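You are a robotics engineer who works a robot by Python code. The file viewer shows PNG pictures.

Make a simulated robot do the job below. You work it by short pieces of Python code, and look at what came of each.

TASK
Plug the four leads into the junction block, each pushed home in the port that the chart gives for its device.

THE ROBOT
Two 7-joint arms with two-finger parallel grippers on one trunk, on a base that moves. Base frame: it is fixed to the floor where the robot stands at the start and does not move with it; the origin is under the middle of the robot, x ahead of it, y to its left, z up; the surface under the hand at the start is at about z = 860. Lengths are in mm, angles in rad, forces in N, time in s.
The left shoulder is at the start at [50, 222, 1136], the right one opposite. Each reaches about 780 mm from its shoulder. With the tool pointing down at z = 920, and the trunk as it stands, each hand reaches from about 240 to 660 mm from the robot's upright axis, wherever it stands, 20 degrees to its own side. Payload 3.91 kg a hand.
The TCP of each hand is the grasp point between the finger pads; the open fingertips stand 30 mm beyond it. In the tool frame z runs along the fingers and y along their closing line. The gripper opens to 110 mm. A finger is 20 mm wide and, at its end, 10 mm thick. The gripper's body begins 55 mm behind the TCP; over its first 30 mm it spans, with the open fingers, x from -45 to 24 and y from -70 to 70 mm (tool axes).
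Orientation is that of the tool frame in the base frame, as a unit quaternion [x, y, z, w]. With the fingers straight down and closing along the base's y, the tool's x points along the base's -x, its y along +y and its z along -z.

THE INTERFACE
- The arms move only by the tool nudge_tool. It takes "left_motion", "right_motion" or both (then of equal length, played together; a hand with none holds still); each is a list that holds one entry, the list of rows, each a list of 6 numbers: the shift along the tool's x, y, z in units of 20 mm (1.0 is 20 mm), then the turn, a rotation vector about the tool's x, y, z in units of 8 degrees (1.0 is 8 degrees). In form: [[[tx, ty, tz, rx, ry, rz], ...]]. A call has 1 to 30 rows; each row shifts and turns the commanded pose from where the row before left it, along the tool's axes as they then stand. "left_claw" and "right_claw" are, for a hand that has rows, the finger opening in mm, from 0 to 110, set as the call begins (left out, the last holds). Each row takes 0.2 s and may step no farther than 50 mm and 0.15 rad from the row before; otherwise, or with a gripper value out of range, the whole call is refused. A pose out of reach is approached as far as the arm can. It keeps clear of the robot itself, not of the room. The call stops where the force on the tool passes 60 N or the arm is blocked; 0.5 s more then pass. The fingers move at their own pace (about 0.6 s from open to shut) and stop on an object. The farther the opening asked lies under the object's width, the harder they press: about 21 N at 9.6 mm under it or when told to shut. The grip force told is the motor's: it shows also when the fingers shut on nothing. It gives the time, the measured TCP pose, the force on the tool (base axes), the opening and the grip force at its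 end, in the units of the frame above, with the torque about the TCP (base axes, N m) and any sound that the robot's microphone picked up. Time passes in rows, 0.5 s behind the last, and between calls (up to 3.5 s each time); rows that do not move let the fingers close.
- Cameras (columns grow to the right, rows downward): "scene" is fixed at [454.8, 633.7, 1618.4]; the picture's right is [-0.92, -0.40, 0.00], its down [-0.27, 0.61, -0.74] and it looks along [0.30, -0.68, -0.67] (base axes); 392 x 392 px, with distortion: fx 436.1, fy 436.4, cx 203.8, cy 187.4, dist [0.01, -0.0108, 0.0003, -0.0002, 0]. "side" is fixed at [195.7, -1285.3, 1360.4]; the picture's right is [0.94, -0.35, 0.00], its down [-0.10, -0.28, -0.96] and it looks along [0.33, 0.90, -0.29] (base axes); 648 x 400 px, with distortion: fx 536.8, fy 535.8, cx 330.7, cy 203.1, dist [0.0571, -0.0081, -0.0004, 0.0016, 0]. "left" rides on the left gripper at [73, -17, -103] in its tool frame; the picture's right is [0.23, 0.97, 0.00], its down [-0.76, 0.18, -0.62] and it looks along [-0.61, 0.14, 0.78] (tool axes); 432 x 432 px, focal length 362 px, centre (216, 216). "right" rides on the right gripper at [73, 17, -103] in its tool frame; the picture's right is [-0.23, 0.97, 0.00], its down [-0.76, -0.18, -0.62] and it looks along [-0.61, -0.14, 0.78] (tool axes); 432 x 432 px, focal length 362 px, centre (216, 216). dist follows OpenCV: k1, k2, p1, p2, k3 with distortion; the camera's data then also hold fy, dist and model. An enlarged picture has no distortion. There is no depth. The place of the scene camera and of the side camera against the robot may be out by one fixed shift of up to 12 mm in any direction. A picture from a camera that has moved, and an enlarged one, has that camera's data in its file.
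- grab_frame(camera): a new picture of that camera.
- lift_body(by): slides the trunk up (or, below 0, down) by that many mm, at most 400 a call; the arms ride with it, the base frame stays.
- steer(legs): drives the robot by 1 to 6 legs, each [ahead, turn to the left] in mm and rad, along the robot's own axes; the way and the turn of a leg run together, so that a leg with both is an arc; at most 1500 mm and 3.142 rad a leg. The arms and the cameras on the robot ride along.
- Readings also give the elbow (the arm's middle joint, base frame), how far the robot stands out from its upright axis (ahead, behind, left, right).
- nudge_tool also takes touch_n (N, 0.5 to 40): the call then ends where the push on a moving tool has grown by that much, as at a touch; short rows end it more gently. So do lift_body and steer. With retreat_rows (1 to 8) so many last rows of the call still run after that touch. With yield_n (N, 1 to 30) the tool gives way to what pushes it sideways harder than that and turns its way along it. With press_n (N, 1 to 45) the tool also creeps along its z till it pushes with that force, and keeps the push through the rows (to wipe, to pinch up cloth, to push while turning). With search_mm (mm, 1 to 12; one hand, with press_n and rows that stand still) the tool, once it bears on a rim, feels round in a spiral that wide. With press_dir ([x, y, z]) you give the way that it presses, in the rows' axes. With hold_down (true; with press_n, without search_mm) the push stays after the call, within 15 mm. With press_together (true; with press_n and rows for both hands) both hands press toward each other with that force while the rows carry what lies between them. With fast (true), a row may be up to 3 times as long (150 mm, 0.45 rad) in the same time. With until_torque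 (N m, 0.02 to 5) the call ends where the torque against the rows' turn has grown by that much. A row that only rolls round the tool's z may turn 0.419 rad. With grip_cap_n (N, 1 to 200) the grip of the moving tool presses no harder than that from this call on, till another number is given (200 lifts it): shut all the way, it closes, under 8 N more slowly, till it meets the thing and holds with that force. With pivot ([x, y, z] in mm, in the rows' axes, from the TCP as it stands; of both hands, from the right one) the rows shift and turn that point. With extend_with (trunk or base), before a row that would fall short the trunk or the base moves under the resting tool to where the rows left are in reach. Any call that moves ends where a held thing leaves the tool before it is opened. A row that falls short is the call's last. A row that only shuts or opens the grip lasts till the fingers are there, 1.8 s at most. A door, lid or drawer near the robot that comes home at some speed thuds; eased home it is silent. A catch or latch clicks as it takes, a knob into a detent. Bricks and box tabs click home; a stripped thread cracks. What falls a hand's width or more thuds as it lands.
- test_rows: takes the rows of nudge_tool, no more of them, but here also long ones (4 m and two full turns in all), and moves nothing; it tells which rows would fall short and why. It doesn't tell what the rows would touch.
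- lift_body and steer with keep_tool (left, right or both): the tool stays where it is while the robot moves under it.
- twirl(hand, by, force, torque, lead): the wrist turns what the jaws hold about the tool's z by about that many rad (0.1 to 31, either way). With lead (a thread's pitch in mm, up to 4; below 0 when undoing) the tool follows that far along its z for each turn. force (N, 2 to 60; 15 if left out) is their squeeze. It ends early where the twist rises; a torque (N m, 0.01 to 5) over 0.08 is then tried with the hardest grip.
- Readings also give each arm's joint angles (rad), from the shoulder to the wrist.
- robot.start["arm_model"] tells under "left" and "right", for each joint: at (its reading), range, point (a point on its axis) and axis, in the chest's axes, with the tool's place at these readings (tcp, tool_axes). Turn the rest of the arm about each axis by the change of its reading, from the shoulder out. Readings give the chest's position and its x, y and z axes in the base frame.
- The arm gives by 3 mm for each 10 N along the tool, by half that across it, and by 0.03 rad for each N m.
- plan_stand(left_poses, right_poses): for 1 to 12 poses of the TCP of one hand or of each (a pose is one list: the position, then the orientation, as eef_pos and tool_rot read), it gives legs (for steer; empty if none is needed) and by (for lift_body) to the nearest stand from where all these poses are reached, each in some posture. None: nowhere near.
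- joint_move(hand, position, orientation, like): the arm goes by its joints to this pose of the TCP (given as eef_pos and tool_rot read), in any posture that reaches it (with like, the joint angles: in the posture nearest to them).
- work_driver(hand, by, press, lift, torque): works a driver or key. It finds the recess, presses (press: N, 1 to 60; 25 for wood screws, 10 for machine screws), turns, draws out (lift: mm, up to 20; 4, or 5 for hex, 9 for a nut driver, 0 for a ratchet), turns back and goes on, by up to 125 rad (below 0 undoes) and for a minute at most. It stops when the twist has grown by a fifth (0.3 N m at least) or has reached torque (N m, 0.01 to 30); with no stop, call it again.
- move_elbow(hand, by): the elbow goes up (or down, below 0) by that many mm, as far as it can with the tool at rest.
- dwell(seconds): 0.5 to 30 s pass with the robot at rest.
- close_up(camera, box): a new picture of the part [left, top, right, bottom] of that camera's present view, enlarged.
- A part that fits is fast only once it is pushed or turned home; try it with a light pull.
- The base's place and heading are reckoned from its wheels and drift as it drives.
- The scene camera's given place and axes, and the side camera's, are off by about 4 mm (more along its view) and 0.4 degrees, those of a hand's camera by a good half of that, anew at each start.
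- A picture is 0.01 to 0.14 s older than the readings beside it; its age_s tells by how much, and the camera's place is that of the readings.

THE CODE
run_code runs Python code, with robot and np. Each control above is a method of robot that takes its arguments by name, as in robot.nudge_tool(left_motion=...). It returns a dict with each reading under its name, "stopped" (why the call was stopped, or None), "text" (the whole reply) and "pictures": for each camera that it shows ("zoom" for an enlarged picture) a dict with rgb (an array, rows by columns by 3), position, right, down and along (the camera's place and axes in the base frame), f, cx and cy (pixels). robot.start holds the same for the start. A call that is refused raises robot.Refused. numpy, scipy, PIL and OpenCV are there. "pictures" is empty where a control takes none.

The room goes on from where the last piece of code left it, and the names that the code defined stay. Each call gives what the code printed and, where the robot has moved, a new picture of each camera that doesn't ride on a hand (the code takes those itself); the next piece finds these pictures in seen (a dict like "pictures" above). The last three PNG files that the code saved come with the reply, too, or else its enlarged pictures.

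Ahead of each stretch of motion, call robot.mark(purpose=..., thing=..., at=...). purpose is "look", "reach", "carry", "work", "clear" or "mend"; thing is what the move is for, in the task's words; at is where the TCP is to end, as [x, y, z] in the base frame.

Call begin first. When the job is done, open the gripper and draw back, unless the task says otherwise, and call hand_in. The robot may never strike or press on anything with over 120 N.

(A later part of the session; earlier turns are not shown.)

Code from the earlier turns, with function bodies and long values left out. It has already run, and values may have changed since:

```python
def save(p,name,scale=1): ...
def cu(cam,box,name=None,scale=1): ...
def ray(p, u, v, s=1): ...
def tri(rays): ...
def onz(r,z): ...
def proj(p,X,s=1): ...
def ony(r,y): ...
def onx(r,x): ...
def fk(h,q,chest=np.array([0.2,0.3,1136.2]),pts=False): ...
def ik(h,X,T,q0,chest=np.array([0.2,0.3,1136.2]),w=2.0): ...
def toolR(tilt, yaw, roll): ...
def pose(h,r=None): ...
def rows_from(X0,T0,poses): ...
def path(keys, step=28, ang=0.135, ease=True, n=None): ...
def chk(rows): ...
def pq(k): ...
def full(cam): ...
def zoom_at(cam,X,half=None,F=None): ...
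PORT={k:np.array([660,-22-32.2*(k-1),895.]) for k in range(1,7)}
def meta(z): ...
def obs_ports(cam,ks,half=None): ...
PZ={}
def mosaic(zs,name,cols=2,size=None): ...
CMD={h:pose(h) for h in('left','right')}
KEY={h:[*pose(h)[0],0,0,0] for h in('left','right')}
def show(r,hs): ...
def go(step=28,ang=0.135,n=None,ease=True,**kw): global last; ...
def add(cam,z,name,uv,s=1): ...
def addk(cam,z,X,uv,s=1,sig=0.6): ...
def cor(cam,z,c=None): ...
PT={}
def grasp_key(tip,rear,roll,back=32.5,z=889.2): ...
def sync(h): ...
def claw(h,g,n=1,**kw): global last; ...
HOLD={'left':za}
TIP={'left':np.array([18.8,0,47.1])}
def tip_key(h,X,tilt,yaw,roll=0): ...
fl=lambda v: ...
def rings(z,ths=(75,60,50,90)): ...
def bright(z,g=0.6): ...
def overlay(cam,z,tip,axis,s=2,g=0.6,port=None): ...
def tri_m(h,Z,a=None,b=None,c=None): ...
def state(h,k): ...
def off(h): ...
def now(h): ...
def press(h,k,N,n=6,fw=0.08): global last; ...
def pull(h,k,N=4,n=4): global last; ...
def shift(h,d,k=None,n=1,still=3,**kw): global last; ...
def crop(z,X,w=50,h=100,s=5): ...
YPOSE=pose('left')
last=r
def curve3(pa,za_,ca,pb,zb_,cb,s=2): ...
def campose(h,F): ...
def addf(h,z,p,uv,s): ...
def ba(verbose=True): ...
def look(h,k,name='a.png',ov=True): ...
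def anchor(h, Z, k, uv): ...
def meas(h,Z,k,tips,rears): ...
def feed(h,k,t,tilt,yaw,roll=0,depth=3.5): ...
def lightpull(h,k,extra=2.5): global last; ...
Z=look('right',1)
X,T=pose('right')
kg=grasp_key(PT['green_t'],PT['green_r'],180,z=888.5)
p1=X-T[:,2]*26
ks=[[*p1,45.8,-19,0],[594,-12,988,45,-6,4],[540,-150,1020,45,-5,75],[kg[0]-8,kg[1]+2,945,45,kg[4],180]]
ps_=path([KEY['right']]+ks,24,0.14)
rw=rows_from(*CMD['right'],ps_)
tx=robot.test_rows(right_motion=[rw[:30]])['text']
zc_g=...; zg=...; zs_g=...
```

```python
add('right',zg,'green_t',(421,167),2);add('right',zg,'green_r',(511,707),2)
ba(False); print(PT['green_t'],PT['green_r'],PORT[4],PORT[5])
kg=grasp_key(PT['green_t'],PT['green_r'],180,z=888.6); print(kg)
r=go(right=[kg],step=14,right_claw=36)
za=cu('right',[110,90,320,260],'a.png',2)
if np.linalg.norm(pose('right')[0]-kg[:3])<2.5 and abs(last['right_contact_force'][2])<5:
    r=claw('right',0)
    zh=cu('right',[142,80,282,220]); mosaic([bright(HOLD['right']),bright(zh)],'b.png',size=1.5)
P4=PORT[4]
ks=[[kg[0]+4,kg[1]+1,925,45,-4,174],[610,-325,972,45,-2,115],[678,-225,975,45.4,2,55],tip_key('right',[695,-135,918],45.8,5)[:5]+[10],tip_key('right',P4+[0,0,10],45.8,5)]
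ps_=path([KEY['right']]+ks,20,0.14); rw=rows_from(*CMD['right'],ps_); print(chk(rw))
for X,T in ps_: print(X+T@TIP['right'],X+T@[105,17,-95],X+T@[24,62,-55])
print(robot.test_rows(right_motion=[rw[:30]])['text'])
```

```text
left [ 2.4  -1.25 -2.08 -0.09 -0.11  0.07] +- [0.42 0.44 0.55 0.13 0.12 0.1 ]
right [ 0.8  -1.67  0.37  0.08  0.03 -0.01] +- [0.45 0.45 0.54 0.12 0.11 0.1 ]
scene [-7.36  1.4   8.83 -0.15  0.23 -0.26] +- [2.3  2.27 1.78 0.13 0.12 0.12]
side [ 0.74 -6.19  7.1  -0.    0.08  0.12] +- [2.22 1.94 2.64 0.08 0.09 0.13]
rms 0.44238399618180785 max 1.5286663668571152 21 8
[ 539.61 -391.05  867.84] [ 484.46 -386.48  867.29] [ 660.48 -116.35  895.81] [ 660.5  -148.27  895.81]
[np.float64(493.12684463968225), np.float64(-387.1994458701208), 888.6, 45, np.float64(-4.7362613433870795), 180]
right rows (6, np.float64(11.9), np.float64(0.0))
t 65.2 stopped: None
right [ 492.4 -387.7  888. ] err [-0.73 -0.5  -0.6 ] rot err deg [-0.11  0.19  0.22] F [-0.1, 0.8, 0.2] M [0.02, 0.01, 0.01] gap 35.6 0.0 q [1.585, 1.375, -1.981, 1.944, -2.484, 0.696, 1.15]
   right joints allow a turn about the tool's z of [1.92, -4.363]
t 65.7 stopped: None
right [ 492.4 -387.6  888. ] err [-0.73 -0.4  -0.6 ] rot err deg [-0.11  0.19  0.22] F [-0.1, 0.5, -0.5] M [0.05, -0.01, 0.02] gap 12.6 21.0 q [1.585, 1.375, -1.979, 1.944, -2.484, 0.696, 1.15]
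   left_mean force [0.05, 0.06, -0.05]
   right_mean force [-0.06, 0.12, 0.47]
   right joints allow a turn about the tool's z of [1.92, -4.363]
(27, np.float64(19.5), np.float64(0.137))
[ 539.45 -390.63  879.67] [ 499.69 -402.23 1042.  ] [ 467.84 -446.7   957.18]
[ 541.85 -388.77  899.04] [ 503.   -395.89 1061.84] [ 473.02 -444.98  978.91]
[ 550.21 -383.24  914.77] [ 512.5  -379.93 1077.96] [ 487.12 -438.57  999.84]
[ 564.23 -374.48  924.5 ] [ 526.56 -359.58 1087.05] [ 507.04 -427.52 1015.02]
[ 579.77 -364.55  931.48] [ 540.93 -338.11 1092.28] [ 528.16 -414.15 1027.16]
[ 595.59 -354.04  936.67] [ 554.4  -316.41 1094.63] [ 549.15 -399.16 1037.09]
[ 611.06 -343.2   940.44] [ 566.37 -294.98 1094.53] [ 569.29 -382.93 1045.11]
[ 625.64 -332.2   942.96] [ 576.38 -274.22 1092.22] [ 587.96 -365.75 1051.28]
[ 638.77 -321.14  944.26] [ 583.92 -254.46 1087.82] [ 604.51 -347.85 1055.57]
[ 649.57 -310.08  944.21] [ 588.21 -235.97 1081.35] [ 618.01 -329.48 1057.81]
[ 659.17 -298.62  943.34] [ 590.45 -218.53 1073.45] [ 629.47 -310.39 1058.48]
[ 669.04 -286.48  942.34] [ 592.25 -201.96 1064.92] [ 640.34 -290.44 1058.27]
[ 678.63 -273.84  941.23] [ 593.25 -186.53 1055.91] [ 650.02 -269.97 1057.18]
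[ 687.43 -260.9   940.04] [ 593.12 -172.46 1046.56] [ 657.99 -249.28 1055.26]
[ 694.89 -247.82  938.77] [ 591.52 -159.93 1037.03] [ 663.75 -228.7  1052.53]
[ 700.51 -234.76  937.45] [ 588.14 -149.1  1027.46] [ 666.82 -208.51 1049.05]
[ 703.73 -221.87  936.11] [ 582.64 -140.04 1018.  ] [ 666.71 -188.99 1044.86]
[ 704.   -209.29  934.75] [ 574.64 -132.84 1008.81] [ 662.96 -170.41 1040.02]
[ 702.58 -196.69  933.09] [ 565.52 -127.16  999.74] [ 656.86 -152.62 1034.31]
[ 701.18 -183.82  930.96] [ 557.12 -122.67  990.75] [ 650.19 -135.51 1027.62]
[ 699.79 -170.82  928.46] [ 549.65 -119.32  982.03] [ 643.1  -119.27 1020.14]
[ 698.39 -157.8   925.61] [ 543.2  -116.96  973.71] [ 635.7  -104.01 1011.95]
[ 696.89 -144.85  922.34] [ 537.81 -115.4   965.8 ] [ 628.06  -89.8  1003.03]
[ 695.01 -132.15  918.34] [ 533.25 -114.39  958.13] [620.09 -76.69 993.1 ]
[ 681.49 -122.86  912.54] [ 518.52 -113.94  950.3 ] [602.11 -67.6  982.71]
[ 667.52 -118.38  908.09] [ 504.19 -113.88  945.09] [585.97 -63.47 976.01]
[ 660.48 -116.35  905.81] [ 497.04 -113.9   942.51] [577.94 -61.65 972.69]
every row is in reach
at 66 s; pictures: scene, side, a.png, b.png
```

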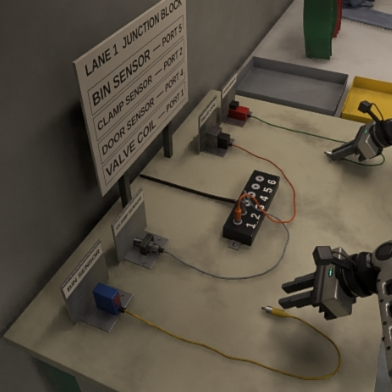

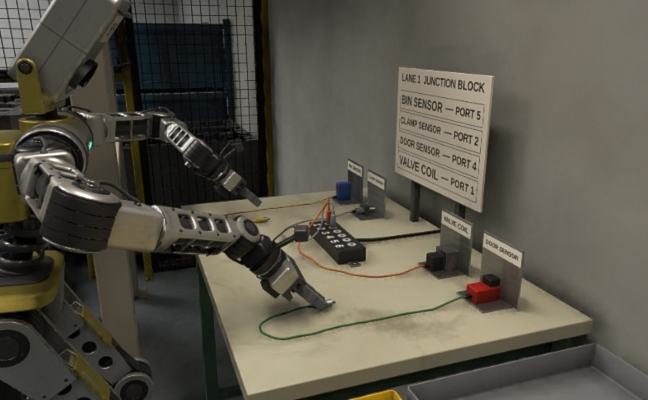

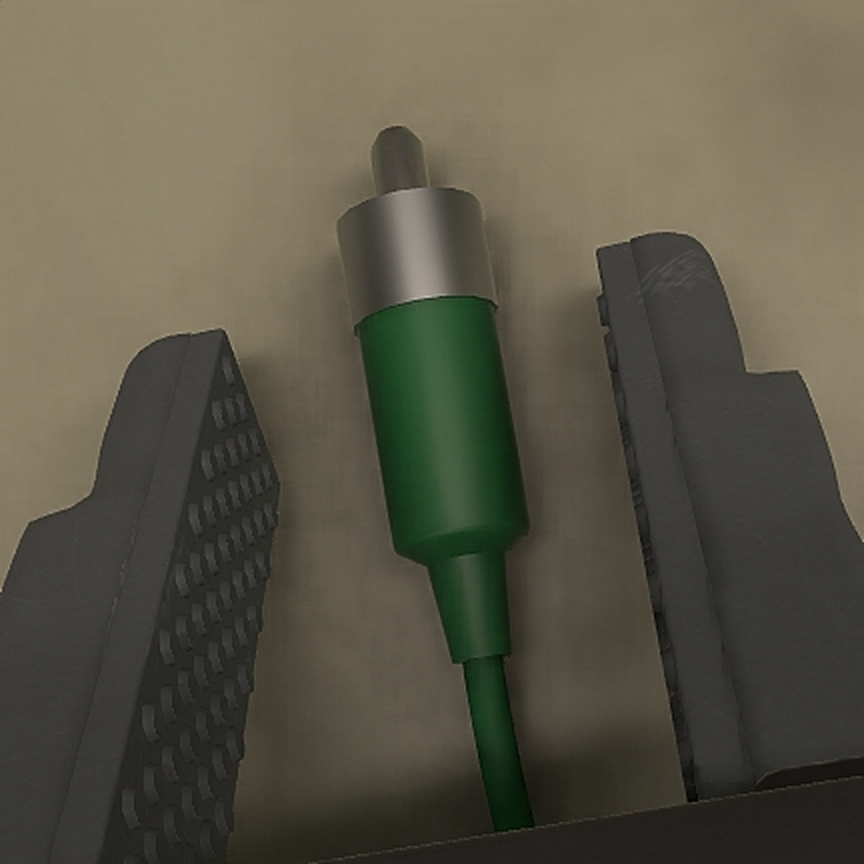

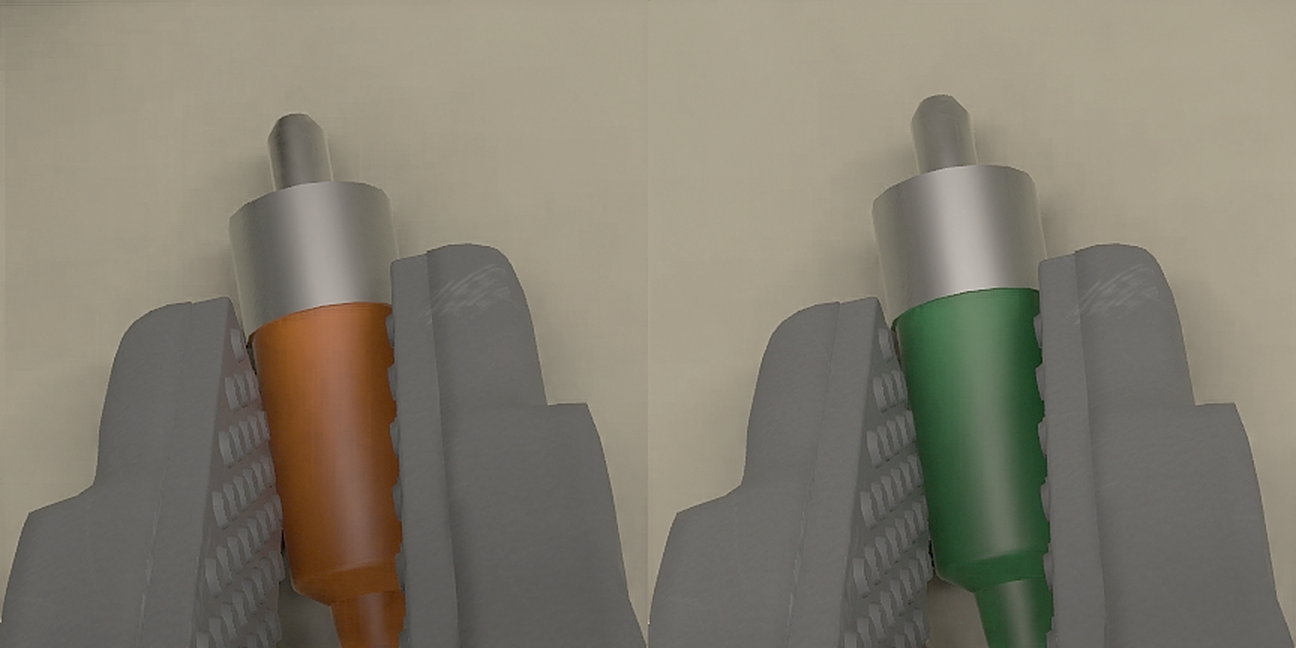

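```python
TIP['right']=np.array([19.3,0.2,48.0])
ks=[[kg[0]+4,kg[1]+1,925,45,-4,174],[610,-325,972,45,-2,115],[678,-225,975,45.4,2,55],tip_key('right',[695,-135,918],45.8,5)[:5]+[10],tip_key('right',P4+[0,0,10],45.8,5)]
robot.mark(purpose='carry',thing='plug of the door sensor lead',at=fl(ks[-1]))
r=go(right=ks,step=20,ang=0.14)
Z=look('right',4)
zs_g=zoom_at('side',PORT[5]+[0,-60,20],100); save(bright(zs_g),'b.png',2)
zc_g=zoom_at('scene',PORT[5]+[0,-60,20],70); save(bright(zc_g),'c.png',2)
```

```text
right rows (27, np.float64(19.5), np.float64(0.137))
t 71.5 stopped: None
right [ 639.8 -118.1  953. ] err [ 0.18  0.28 -0.11] rot err deg [ 0.2   0.12 -0.19] F [0.0, 0.0, -0.2] M [0.02, -0.02, 0.01] gap 12.7 21.1 q [1.836, 0.408, -2.157, 1.447, -2.117, 0.737, -1.782]
   right joints allow a turn about the tool's z of [5.585, -1.396]
at 71 s; pictures: scene, side, a.png, b.png, c.png
```

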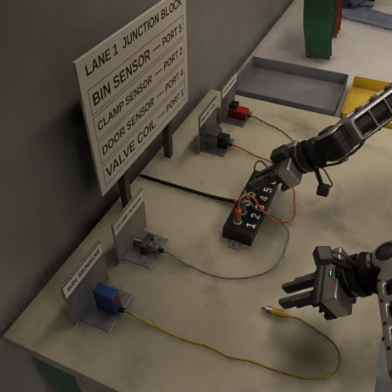

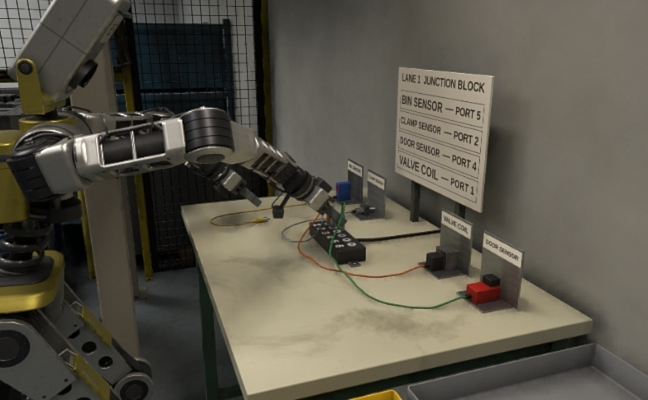

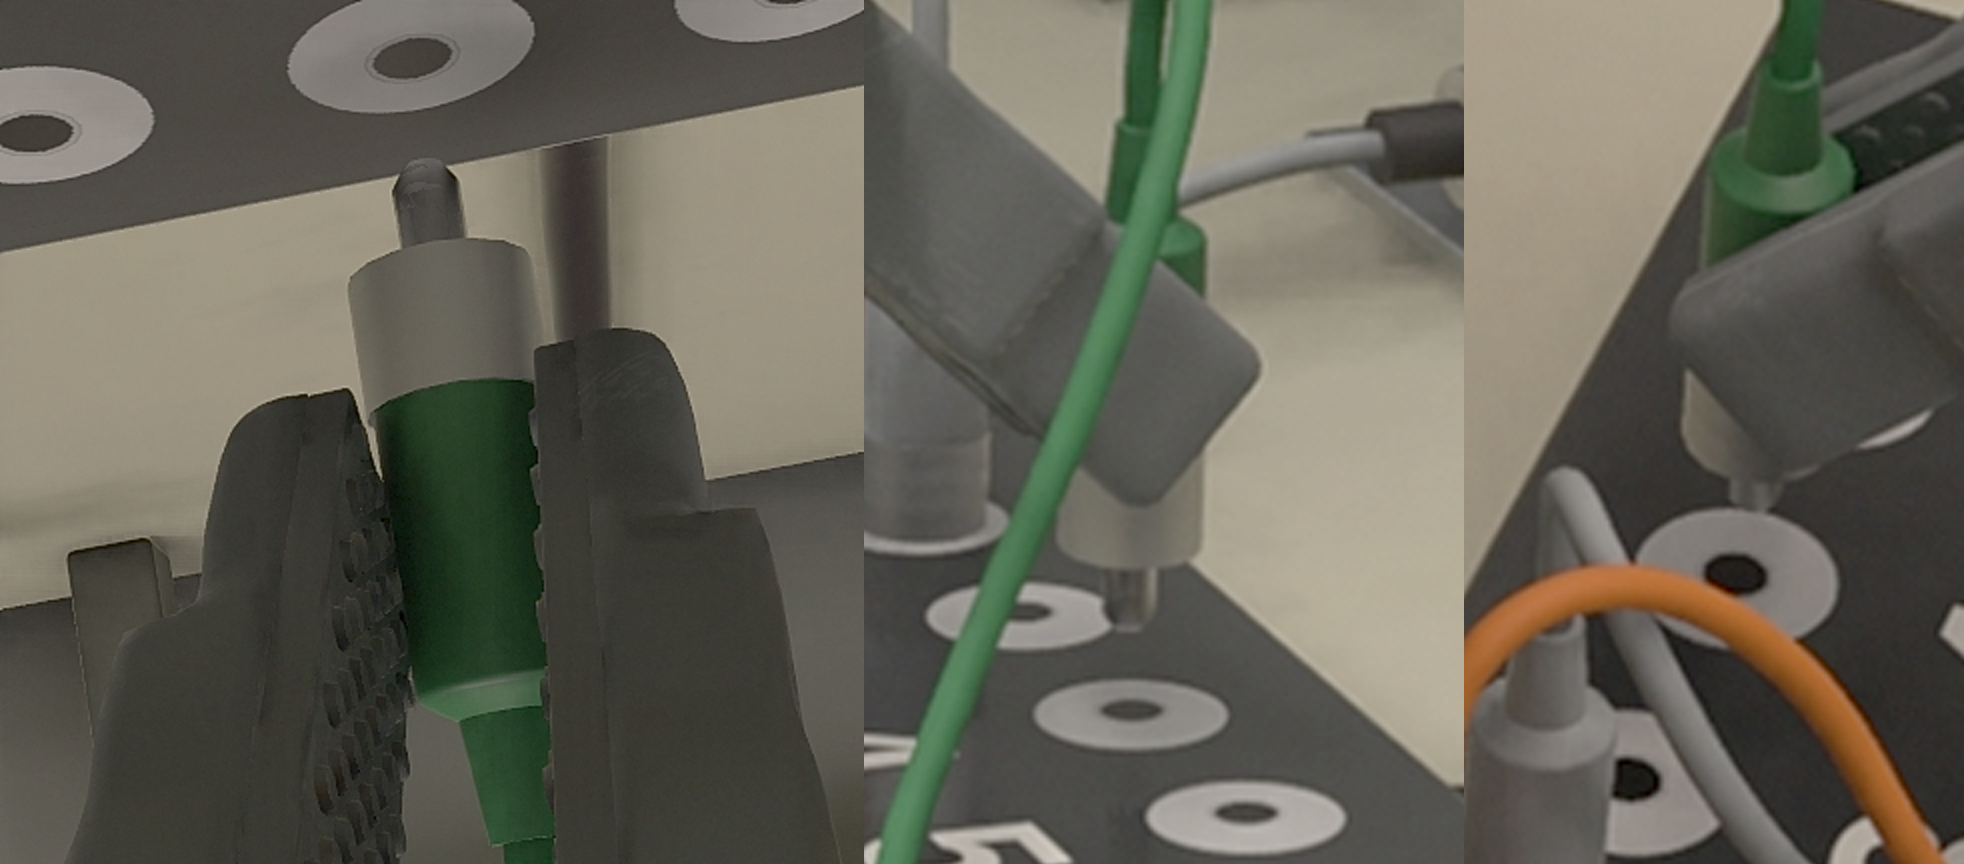

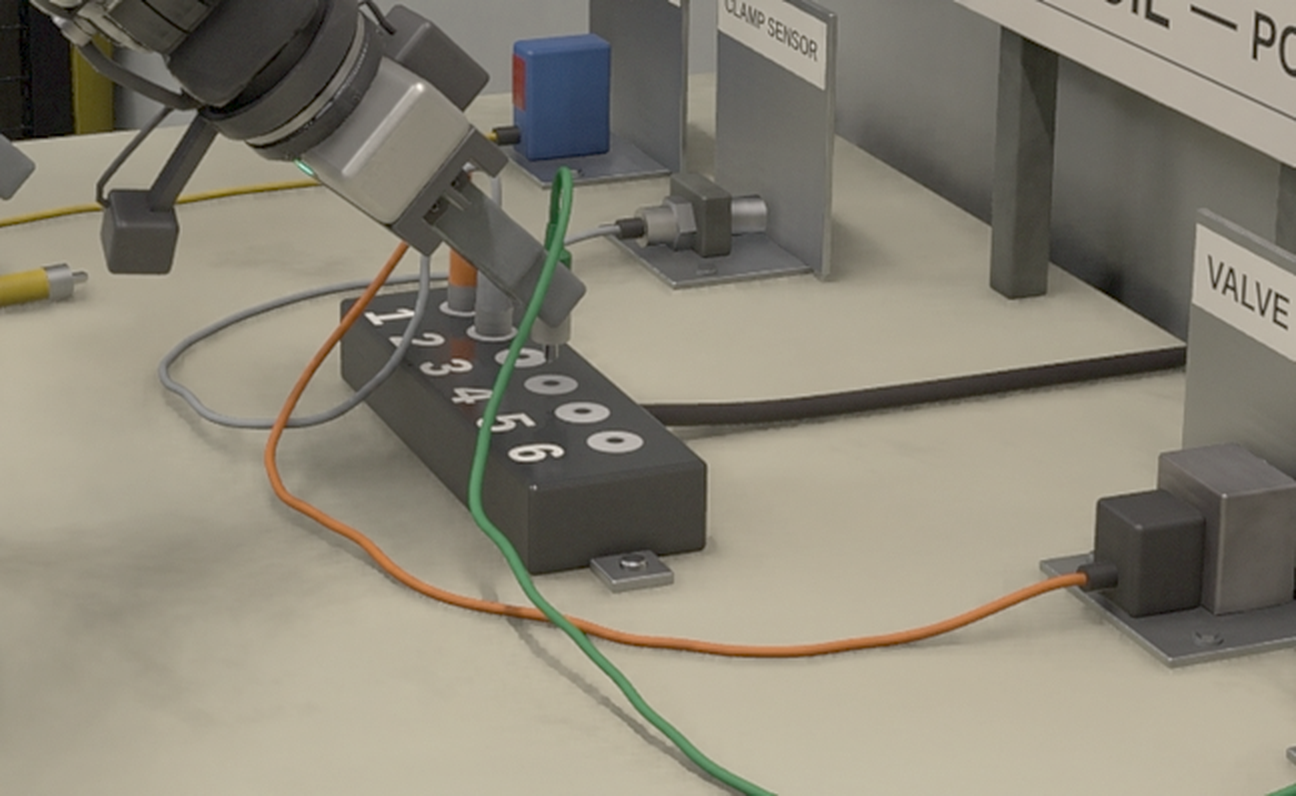

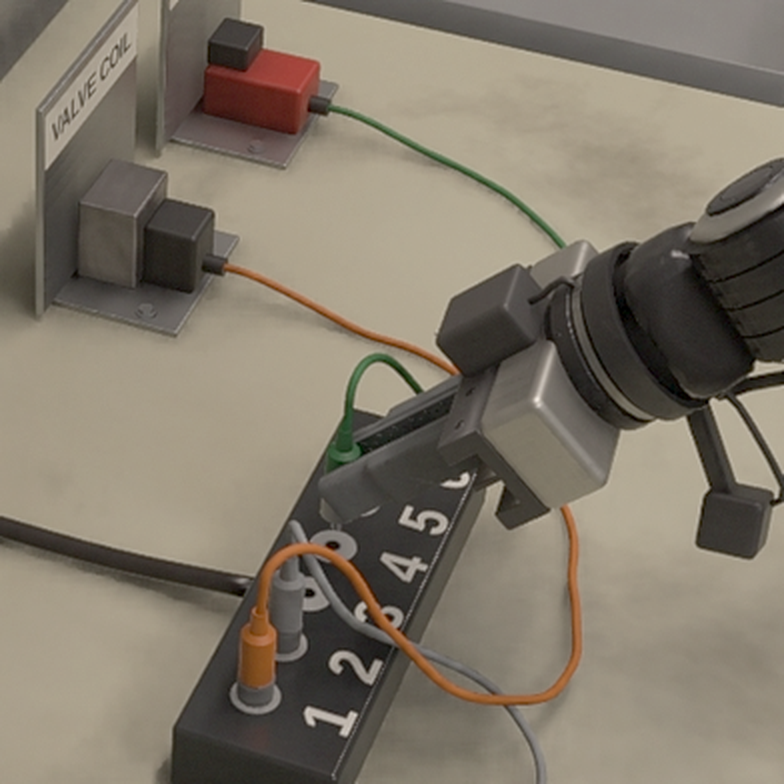

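```python
anchor('right',Z,4,(411.5,50.5))
t,a=meas('right',Z,4,[(422,164),(1128,627),(1753,505)],[(521,842),(1143,124),(1793,68)])
assert np.linalg.norm((t-P4)[:2])<3 and np.degrees(np.linalg.norm(a[:2]))<2.5
robot.mark(purpose='work',thing='push the door sensor plug into port 4',at=fl(CMD['right'][0]-[0,0,19]))
r=feed('right',4,t,45.8-0.7*np.degrees(a[0]),5)
X,T=pose('right')
if (X+T@TIP['right']-PORT[4])[2]<-1.8:
    r=press('right',4,18,n=7,fw=0.0)
Z=look('right',4)
```

```text
anchor shift [ 0.95 -0.94  1.91]
tip-port [-0.74 -0.62  9.75] [0.1, 0.1, 0.1] rear [ 0.27 -1.87 65.09] [0.2, 0.2, 0.1] axis deg [-1.05  1.29] 55.36284505748239
right rows (7, np.float64(2.3), np.float64(0.005))
t 73.2 stopped: None
right [ 638.2 -117.3  941.2] err [-1.56  0.51  1.6 ] rot err deg [-0.13  0.07 -0.06] F [-0.3, -0.4, 2.8] M [-0.01, -0.07, -0.03] gap 12.7 20.9 q [1.808, 0.403, -2.162, 1.443, -2.18, 0.731, -1.735]
   right joints allow a turn about the tool's z of [5.585, -1.571]
tip-port [-1.61  0.38 -1.92] axis [ 0.01 -0.   -1.  ]
t 74.7 stopped: None
right [ 639.2 -117.4  932.4] err [-0.56  0.41 -7.2 ] rot err deg [-0.04 -0.9  -0.17] F [-2.9, -2.3, 17.2] M [-0.04, -0.2, -0.07] gap 12.6 20.7 q [1.782, 0.401, -2.161, 1.44, -2.236, 0.728, -1.698]
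   left_mean force [-0.11, 0.09, 0.19]
   right_mean force [-1.68, -1.38, 10.29]
   right joints allow a turn about the tool's z of [5.585, -1.571]
   heard snap
tip-port [  0.19   0.31 -10.36] axis [ 0.03  0.   -1.  ]
['heard: snap']
tip-port [ -0.71   1.26 -10.83] axis [ 0.02  0.   -1.  ]
at 75 s; pictures: scene, side, a.png
```

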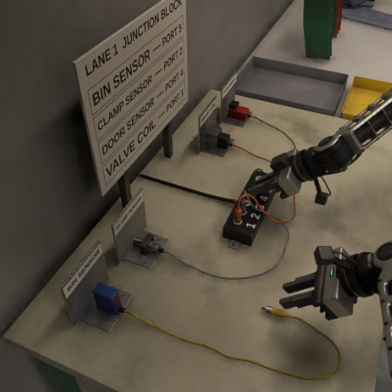

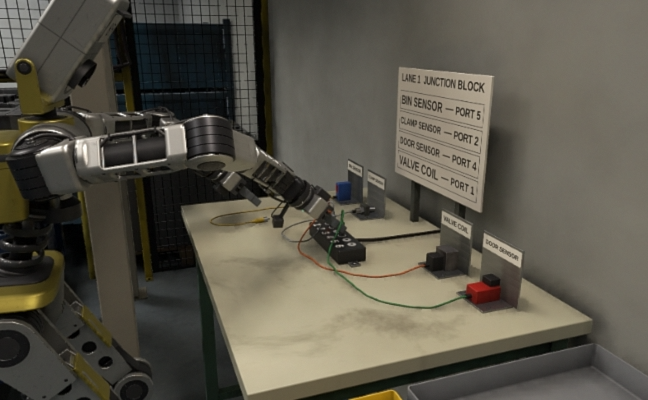

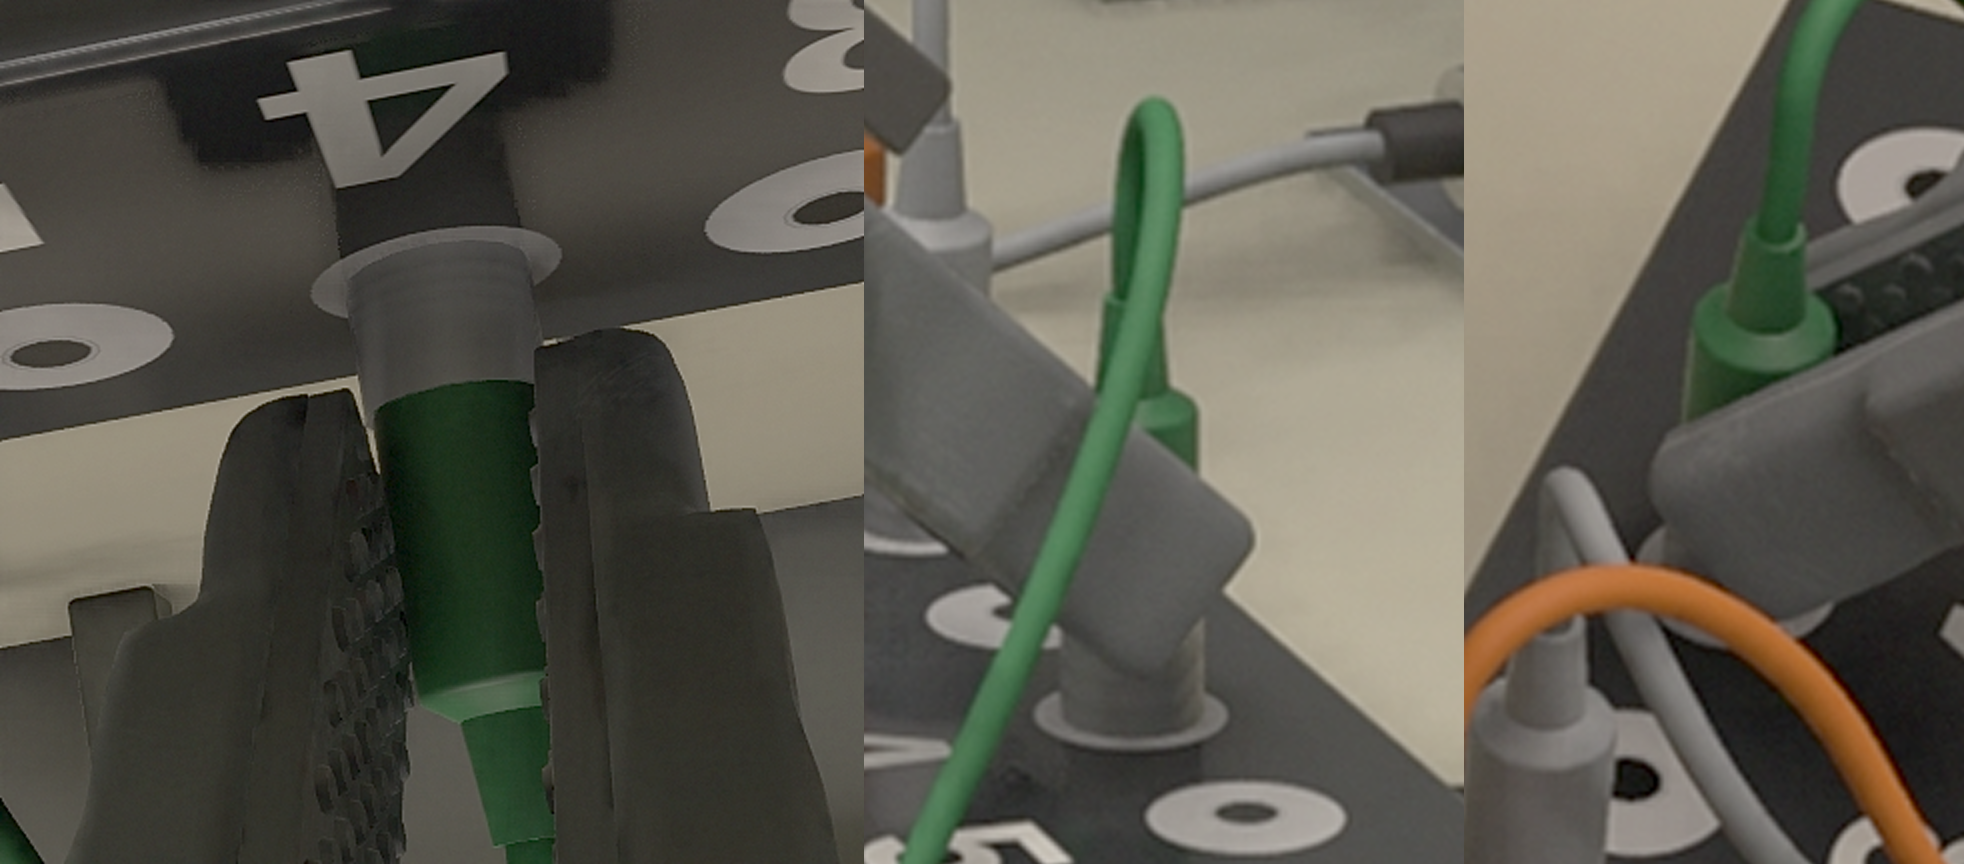

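```python
robot.mark(purpose='work',thing='light pull on the door sensor plug',at=fl(pose('right')[0]))
r=shift('right',[0,0,12],4,n=4)
if r['right_mean force'][2]>-2:
    r=shift('right',[0,0,min(3,(r['right_mean force'][2]+4)/1.8)],4)
Z=look('right',4)
```

```text
t 76.2 stopped: None
right [ 639.7 -117.9  933.3] err [-0.06 -0.09 -6.3 ] rot err deg [-0.06  0.18  0.35] F [0.5, 0.4, -2.4] M [0.01, -0.07, -0.01] gap 12.6 20.6 q [1.791, 0.403, -2.161, 1.436, -2.192, 0.721, -1.737]
   left_mean force [0.03, -0.11, -0.14]
   right_mean force [0.7, 0.39, -1.25]
   right joints allow a turn about the tool's z of [5.585, -1.571]
tip-port [-0.21 -0.02 -9.86] axis [ 0.01 -0.   -1.  ]
tip-port [ -1.66   0.85 -10.  ] axis [ 0. -0. -1.]
t 77.1 stopped: None
right [ 639.9 -117.9  933.5] err [ 0.14 -0.09 -6.1 ] rot err deg [-0.13  0.43  0.19] F [-0.5, 0.4, -5.1] M [0.0, 0.1, 0.03] gap 12.6 21.3 q [1.792, 0.401, -2.161, 1.435, -2.183, 0.721, -1.744]
   left_mean force [-0.16, 0.24, -0.18]
   right_mean force [-0.05, 0.2, -4.44]
   right joints allow a turn about the tool's z of [5.585, -1.571]
tip-port [-0.22 -0.13 -9.75] axis [ 0. -0. -1.]
tip-port [ -2.33   1.39 -10.98] axis [ 0. -0. -1.]
at 77 s; pictures: scene, side, a.png
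```

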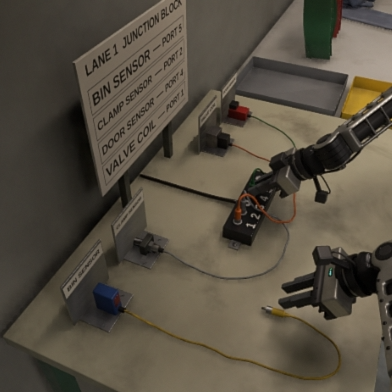

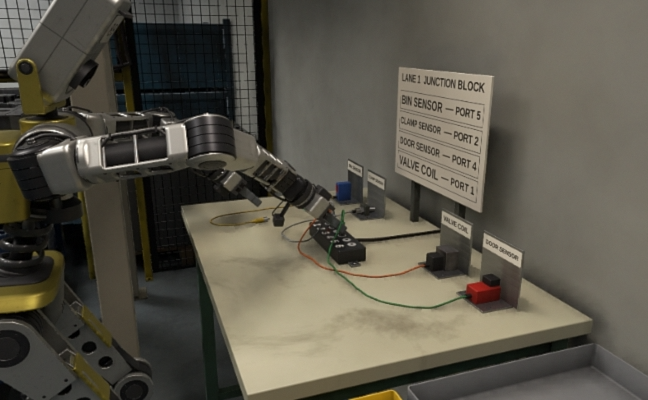

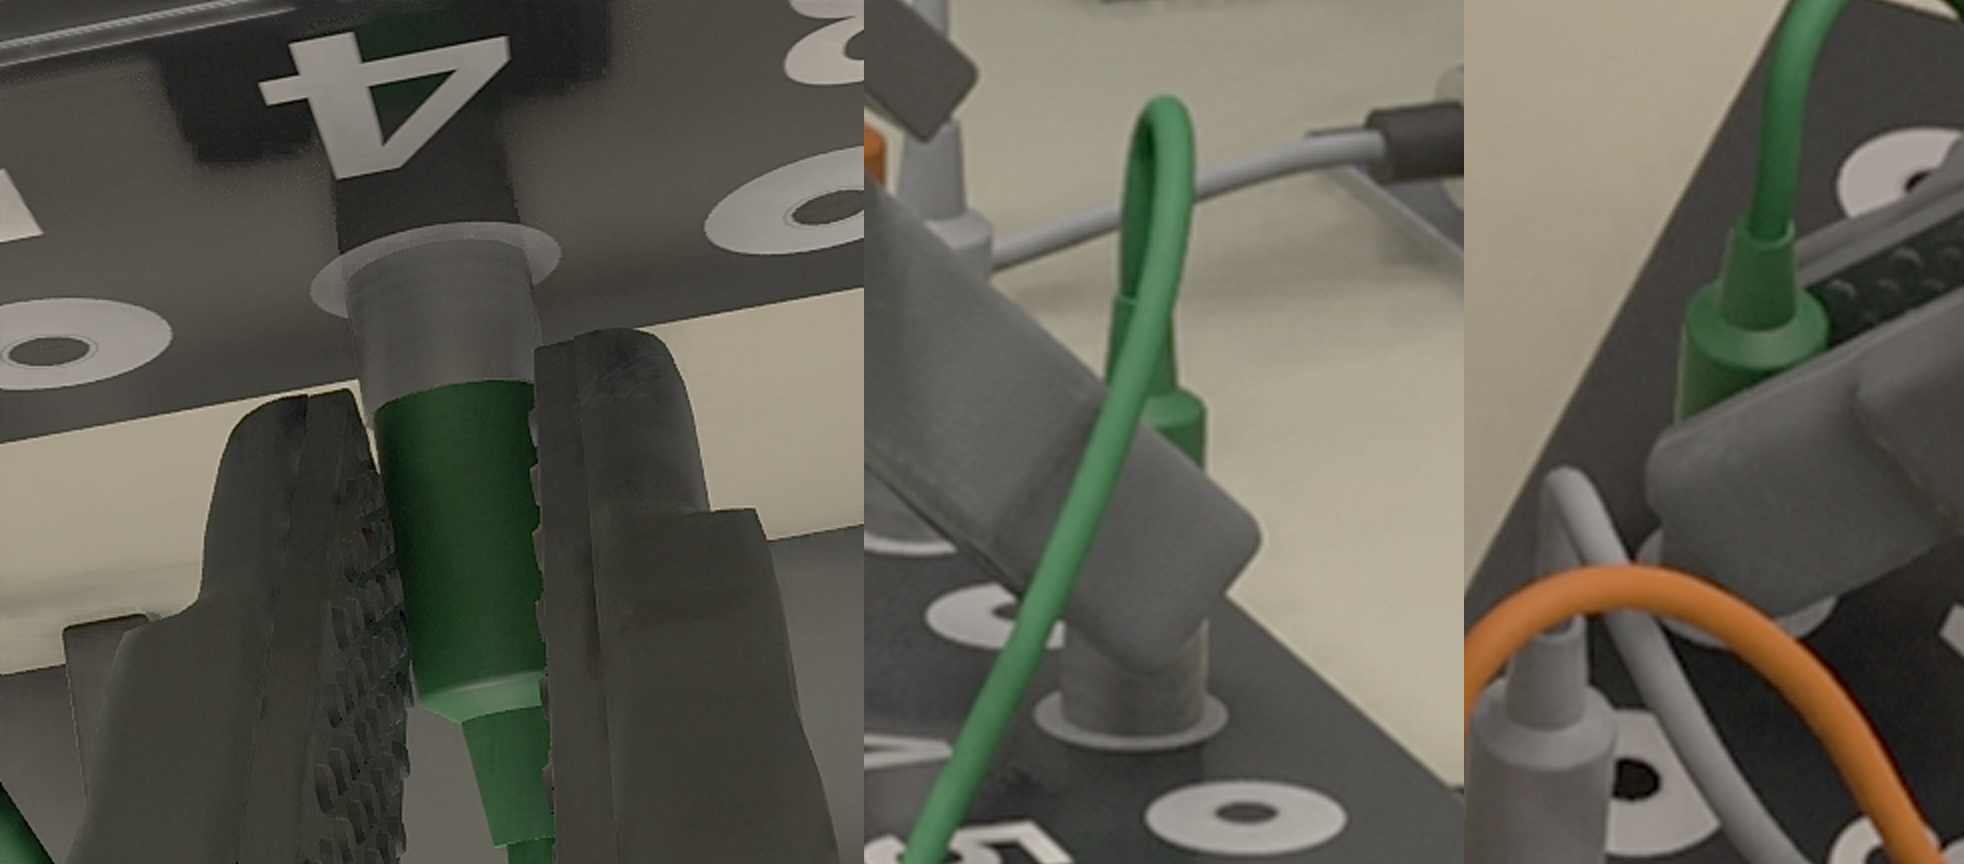

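```python
robot.mark(purpose='clear',thing='plug of the door sensor lead',at=[440,-350,1070])
r=claw('right',23)
X,T=pose('right'); tl=KEY['right'][3]; CMD['right']=(X,toolR(tl,5,0)); KEY['right']=[*X,tl,5,0]
est=[pose('left')[0],campose('left',full('left'))[0],YPOSE[0],campose('left',PZ['yellow','left',1])[0]]; print(np.array(est),CMD['left'][0])
Xl=np.mean(est,0); CMD['left']=(Xl,CMD['left'][1]); KEY['left'][:3]=list(Xl)
ky=grasp_key(PT['yellow_t'],PT['yellow_r'],-180,z=888.7); print(ky)
p1=X-T[:,2]*40; p2=X-T[:,2]*95+[0,-8,0]
kr=[[*p1,tl,5,0],[*p2,45,8,0],[440,-350,1070,38,30,0]]
ps_=path([KEY['right']]+kr,28,0.14); rw=rows_from(*CMD['right'],ps_)
tx=robot.test_rows(right_motion=[rw])['text']; print(tx)
assert tx.startswith('every')
r=go(right=kr,left=[ky],step=28,left_claw=36)
za=cu('left',[110,90,320,260],'a.png',2)
zs_g=zoom_at('side',PORT[5]+[-20,-20,20],70); save(bright(zs_g),'b.png',2)
zc_g=zoom_at('scene',PORT[5]+[-20,-20,20],55); save(bright(zc_g),'c.png',2)
```

```text
t 78.5 stopped: None
right [ 640.4 -117.2  933. ] err [ 0.64  0.61 -6.6 ] rot err deg [-0.02  0.59  0.49] F [0.2, 0.5, -0.5] M [-0.02, 0.0, -0.02] gap 22.9 0.1 q [1.792, 0.401, -2.161, 1.431, -2.178, 0.721, -1.747]
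   left_mean force [0.07, 0.24, 0.55]
   right_mean force [-0.28, -0.3, -0.37]
   right joints allow a turn about the tool's z of [5.585, -1.571]
[[488.6  147.7  943.3 ]
 [489.65 145.15 942.09]
 [488.8  146.8  942.8 ]
 [489.49 145.09 942.44]] [489.34 146.16 940.  ]
[np.float64(499.2047648834249), np.float64(147.1472751051931), 888.7, 45, np.float64(6.408275025666501), -180]
right hand would fall short: row 14, 15 (row 14: joint 7 at its end (1 is at the shoulder); short by 22.0 mm and 0.035 rad; another posture of the arm reaches the last pose; with extend_with the robot looks for a place from which the rows are in reach)
Traceback (most recent call last):
  File "code45", line 12, in <module>
    assert tx.startswith('every')
           ~~~~~~~~~~~~~^^^^^^^^^
AssertionError
at 79 s; pictures: scene, side
```

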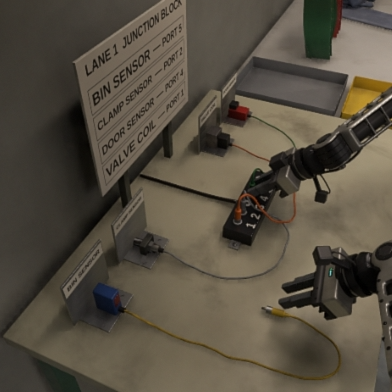

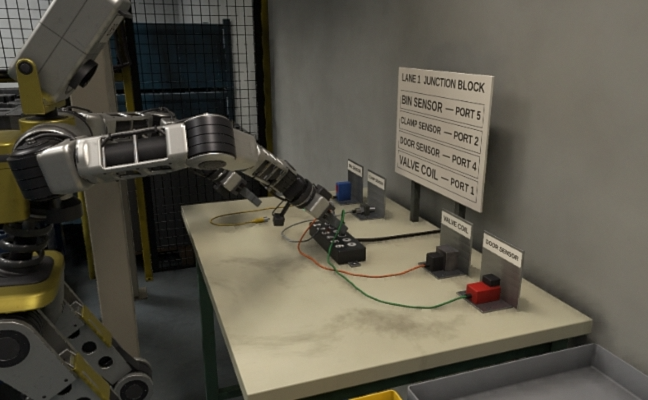

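```python
kr=[[*p1,tl,5,0],[*p2,45,6,0],[460,-330,1070,40,10,0]]
ps_=path([KEY['right']]+kr,28,0.14); rw=rows_from(*CMD['right'],ps_)
tx=robot.test_rows(right_motion=[rw])['text']; print(tx)
assert tx.startswith('every')
robot.mark(purpose='reach',thing='plug of the bin sensor lead (the right hand draws back)',at=fl(ky))
r=go(right=kr,left=[ky],step=28,left_claw=36)
za=cu('left',[110,90,320,260],'a.png',2)
zs_g=zoom_at('side',PORT[5]+[-20,-20,20],70); save(bright(zs_g),'b.png',2)
zc_g=zoom_at('scene',PORT[5]+[-20,-20,20],55); save(bright(zc_g),'c.png',2)
```

```text
every row is in reach
left rows (14, np.float64(4.3), np.float64(0.0))
right rows (14, np.float64(27.0), np.float64(0.02))
t 81.7 stopped: None
left [497.8 146.8 887.9] err [-1.4  -0.35 -0.8 ] rot err deg [-0.07 -0.12 -0.23] F [-0.3, -0.1, 0.2] M [0.02, 0.03, 0.03] gap 35.9 0.0 q [1.381, 0.714, -1.752, 2.019, -2.646, 1.342, 1.642]
right [ 459.7 -330.6 1072.3] err [-0.3 -0.6  2.3] rot err deg [-0.15 -0.2   0.2 ] F [-1.1, 0.5, -0.1] M [-0.01, -0.02, 0.02] gap 22.9 0.1 q [2.342, 1.412, -2.107, 2.101, -1.712, 1.098, -2.587]
   left joints allow a turn about the tool's z of [5.236, -1.745]
   right joints allow a turn about the tool's z of [5.585, -0.349]
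at 82 s; pictures: scene, side, a.png, b.png, c.png
```

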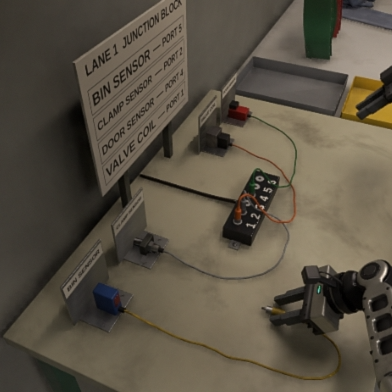

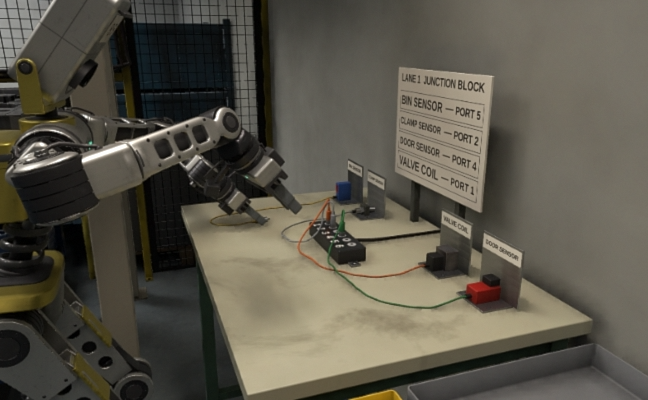

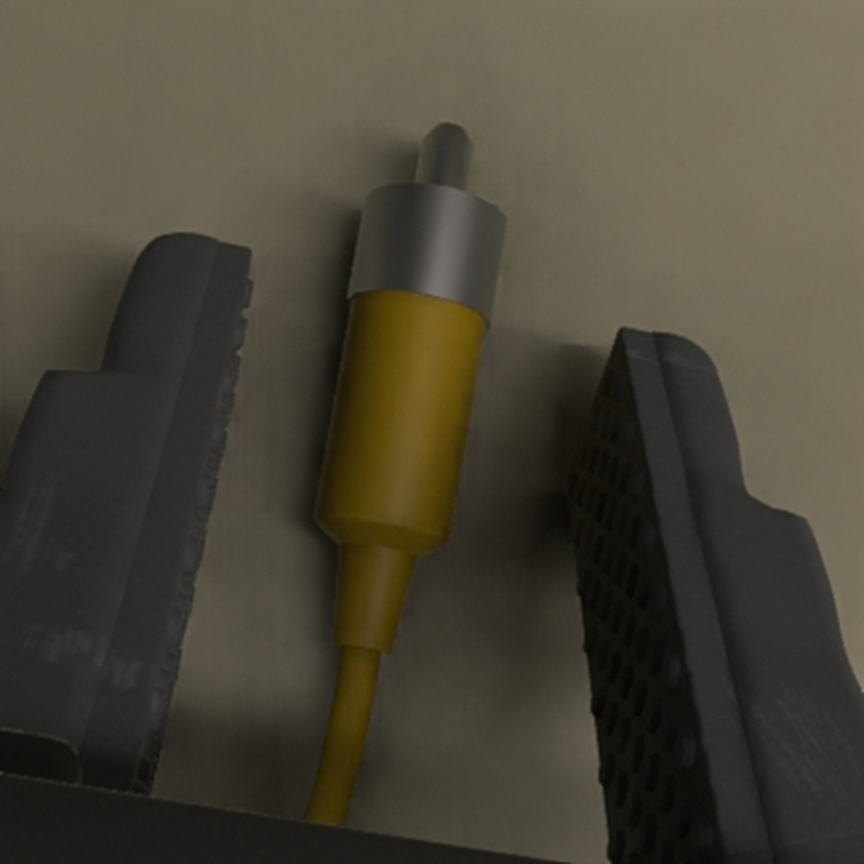

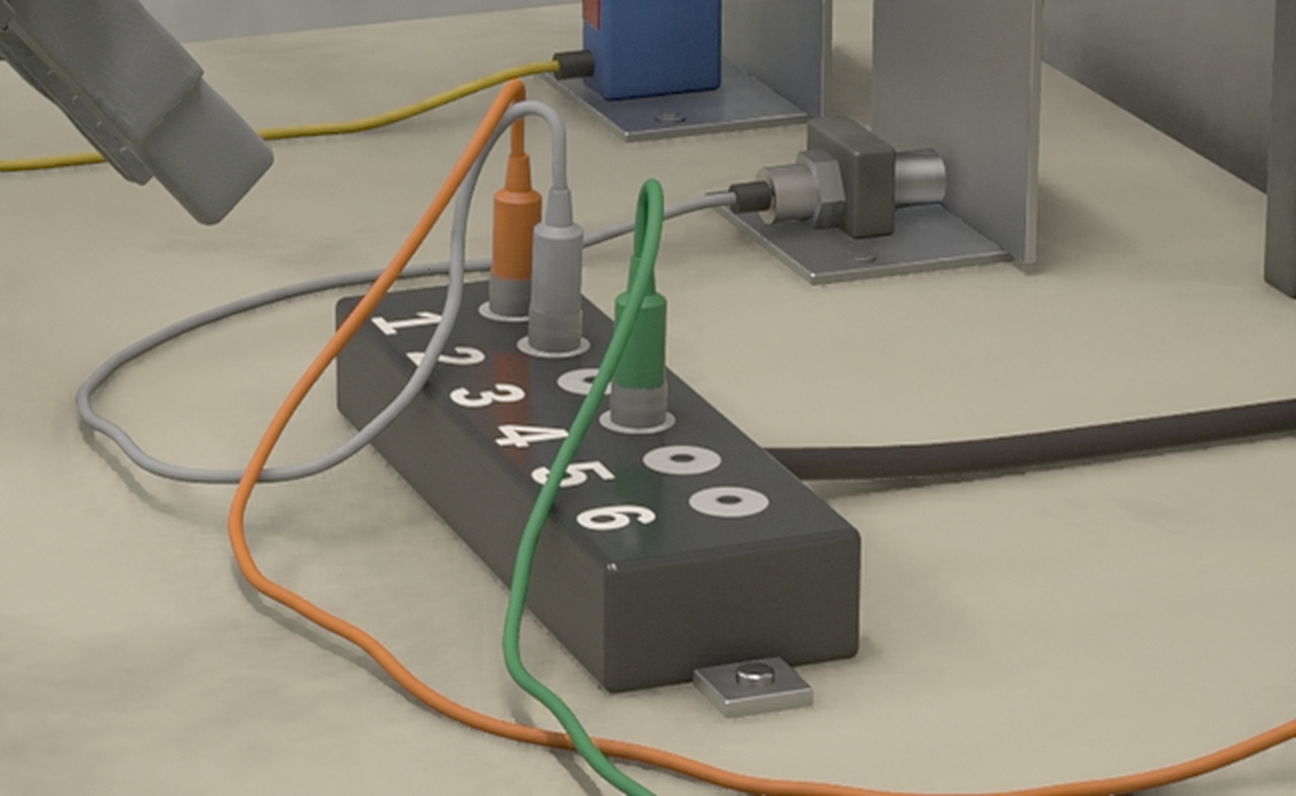

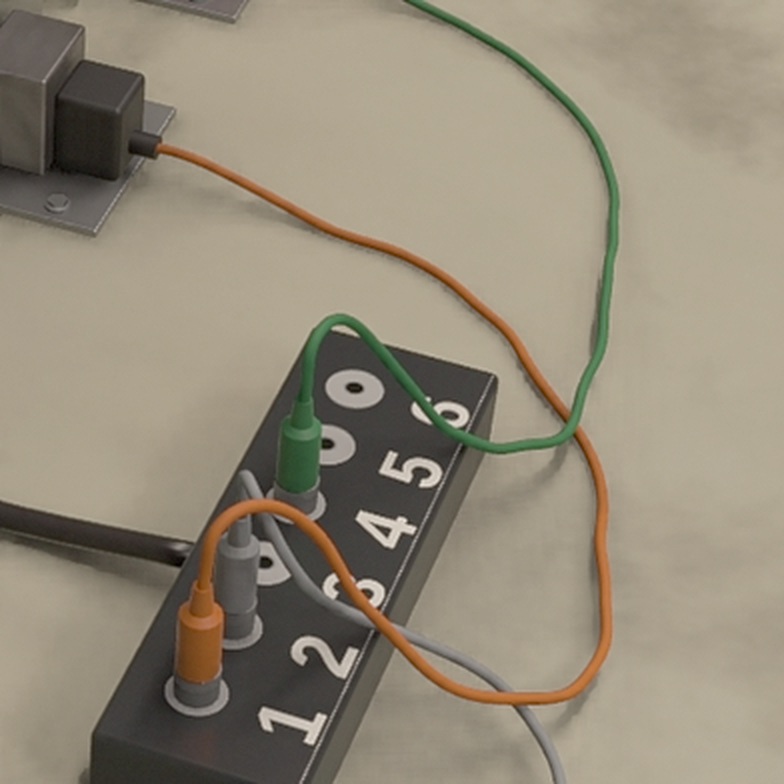

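```python
r=claw('left',0)
zh=cu('left',[150,80,290,220]); mosaic([bright(HOLD['left']),bright(zh)],'b.png',size=1.5)
print('green')
curve3([(652,186),(657,215),(647,265),(625,325),(595,395),(560,465),(530,540),(515,615),(514,670)],zs_g,'side',[(303,403),(313,350),(338,319),(365,335),(400,380),(440,423),(485,446),(540,443),(572,428),(598,360),(607,290)],zc_g,'scene')
print('orange')
curve3([(513,87),(480,140),(440,200),(390,270),(330,350),(280,420),(245,490),(238,550),(280,598)],zs_g,'side',[(203,590),(212,535),(255,506),(305,525),(350,580),(400,645),(455,690),(530,698),(590,680),(606,620),(600,520),(590,450),(520,345)],zc_g,'scene')
save(bright(full('right')),'a.png',2)
```

```text
t 82.3 stopped: None
left [497.8 146.8 887.8] err [-1.4  -0.35 -0.9 ] rot err deg [-0.07 -0.12 -0.23] F [-0.2, 0.0, -0.3] M [-0.02, -0.01, 0.02] gap 12.6 21.0 q [1.381, 0.714, -1.752, 2.019, -2.644, 1.342, 1.642]
   left_mean force [0.05, -0.14, 0.12]
   right_mean force [-0.29, 0.01, 0.01]
   left joints allow a turn about the tool's z of [5.236, -1.745]
green
(652, 186) []
(657, 215) [array([ 662.5 , -124.44,  955.79]), array([ 657.25, -138.01,  960.68])]
(647, 265) [array([ 662.3 , -118.25,  939.98]), array([ 651.42, -146.17,  950.31])]
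(625, 325) [array([ 643.27, -151.32,  936.51])]
(595, 395) [array([ 633.2 , -155.82,  920.08])]
(560, 465) [array([ 620.92, -162.48,  904.78])]
(530, 540) [array([ 607.95, -175.69,  890.99]), array([ 587.77, -229.27,  913.91])]
(515, 615) [array([ 596.09, -196.51,  880.28]), array([ 585.39, -225.23,  893.1 ])]
(514, 670) [array([ 588.12, -217.17,  874.91]), array([ 586.9 , -220.42,  876.41])]
orange
(513, 87) [array([660.98, -18.82, 961.55]), array([656.53, -31.47, 965.68])]
(480, 140) [array([641.26, -46.54, 956.25])]
(440, 200) [array([628.24, -49.75, 941.26]), array([ 597.48, -136.54,  971.01])]
(390, 270) [array([613.65, -49.86, 922.77]), array([ 582.44, -140.78,  955.29])]
(330, 350) [array([595.14, -52.18, 902.45]), array([ 568.36, -134.4 ,  933.37])]
(280, 420) [array([577.01, -62.83, 888.01]), array([ 558.4 , -121.47,  910.91])]
(245, 490) [array([560.59, -82.45, 876.95]), array([ 551.48, -112.36,  889.13])]
(238, 550) [array([ 552.83, -100.69,  867.63]), array([ 550.17, -109.01,  871.11])]
(280, 598) [array([ 563.32, -104.64,  853.97]), array([ 553.84, -134.  ,  866.67])]
at 82 s; pictures: scene, side, b.png, a.png
```

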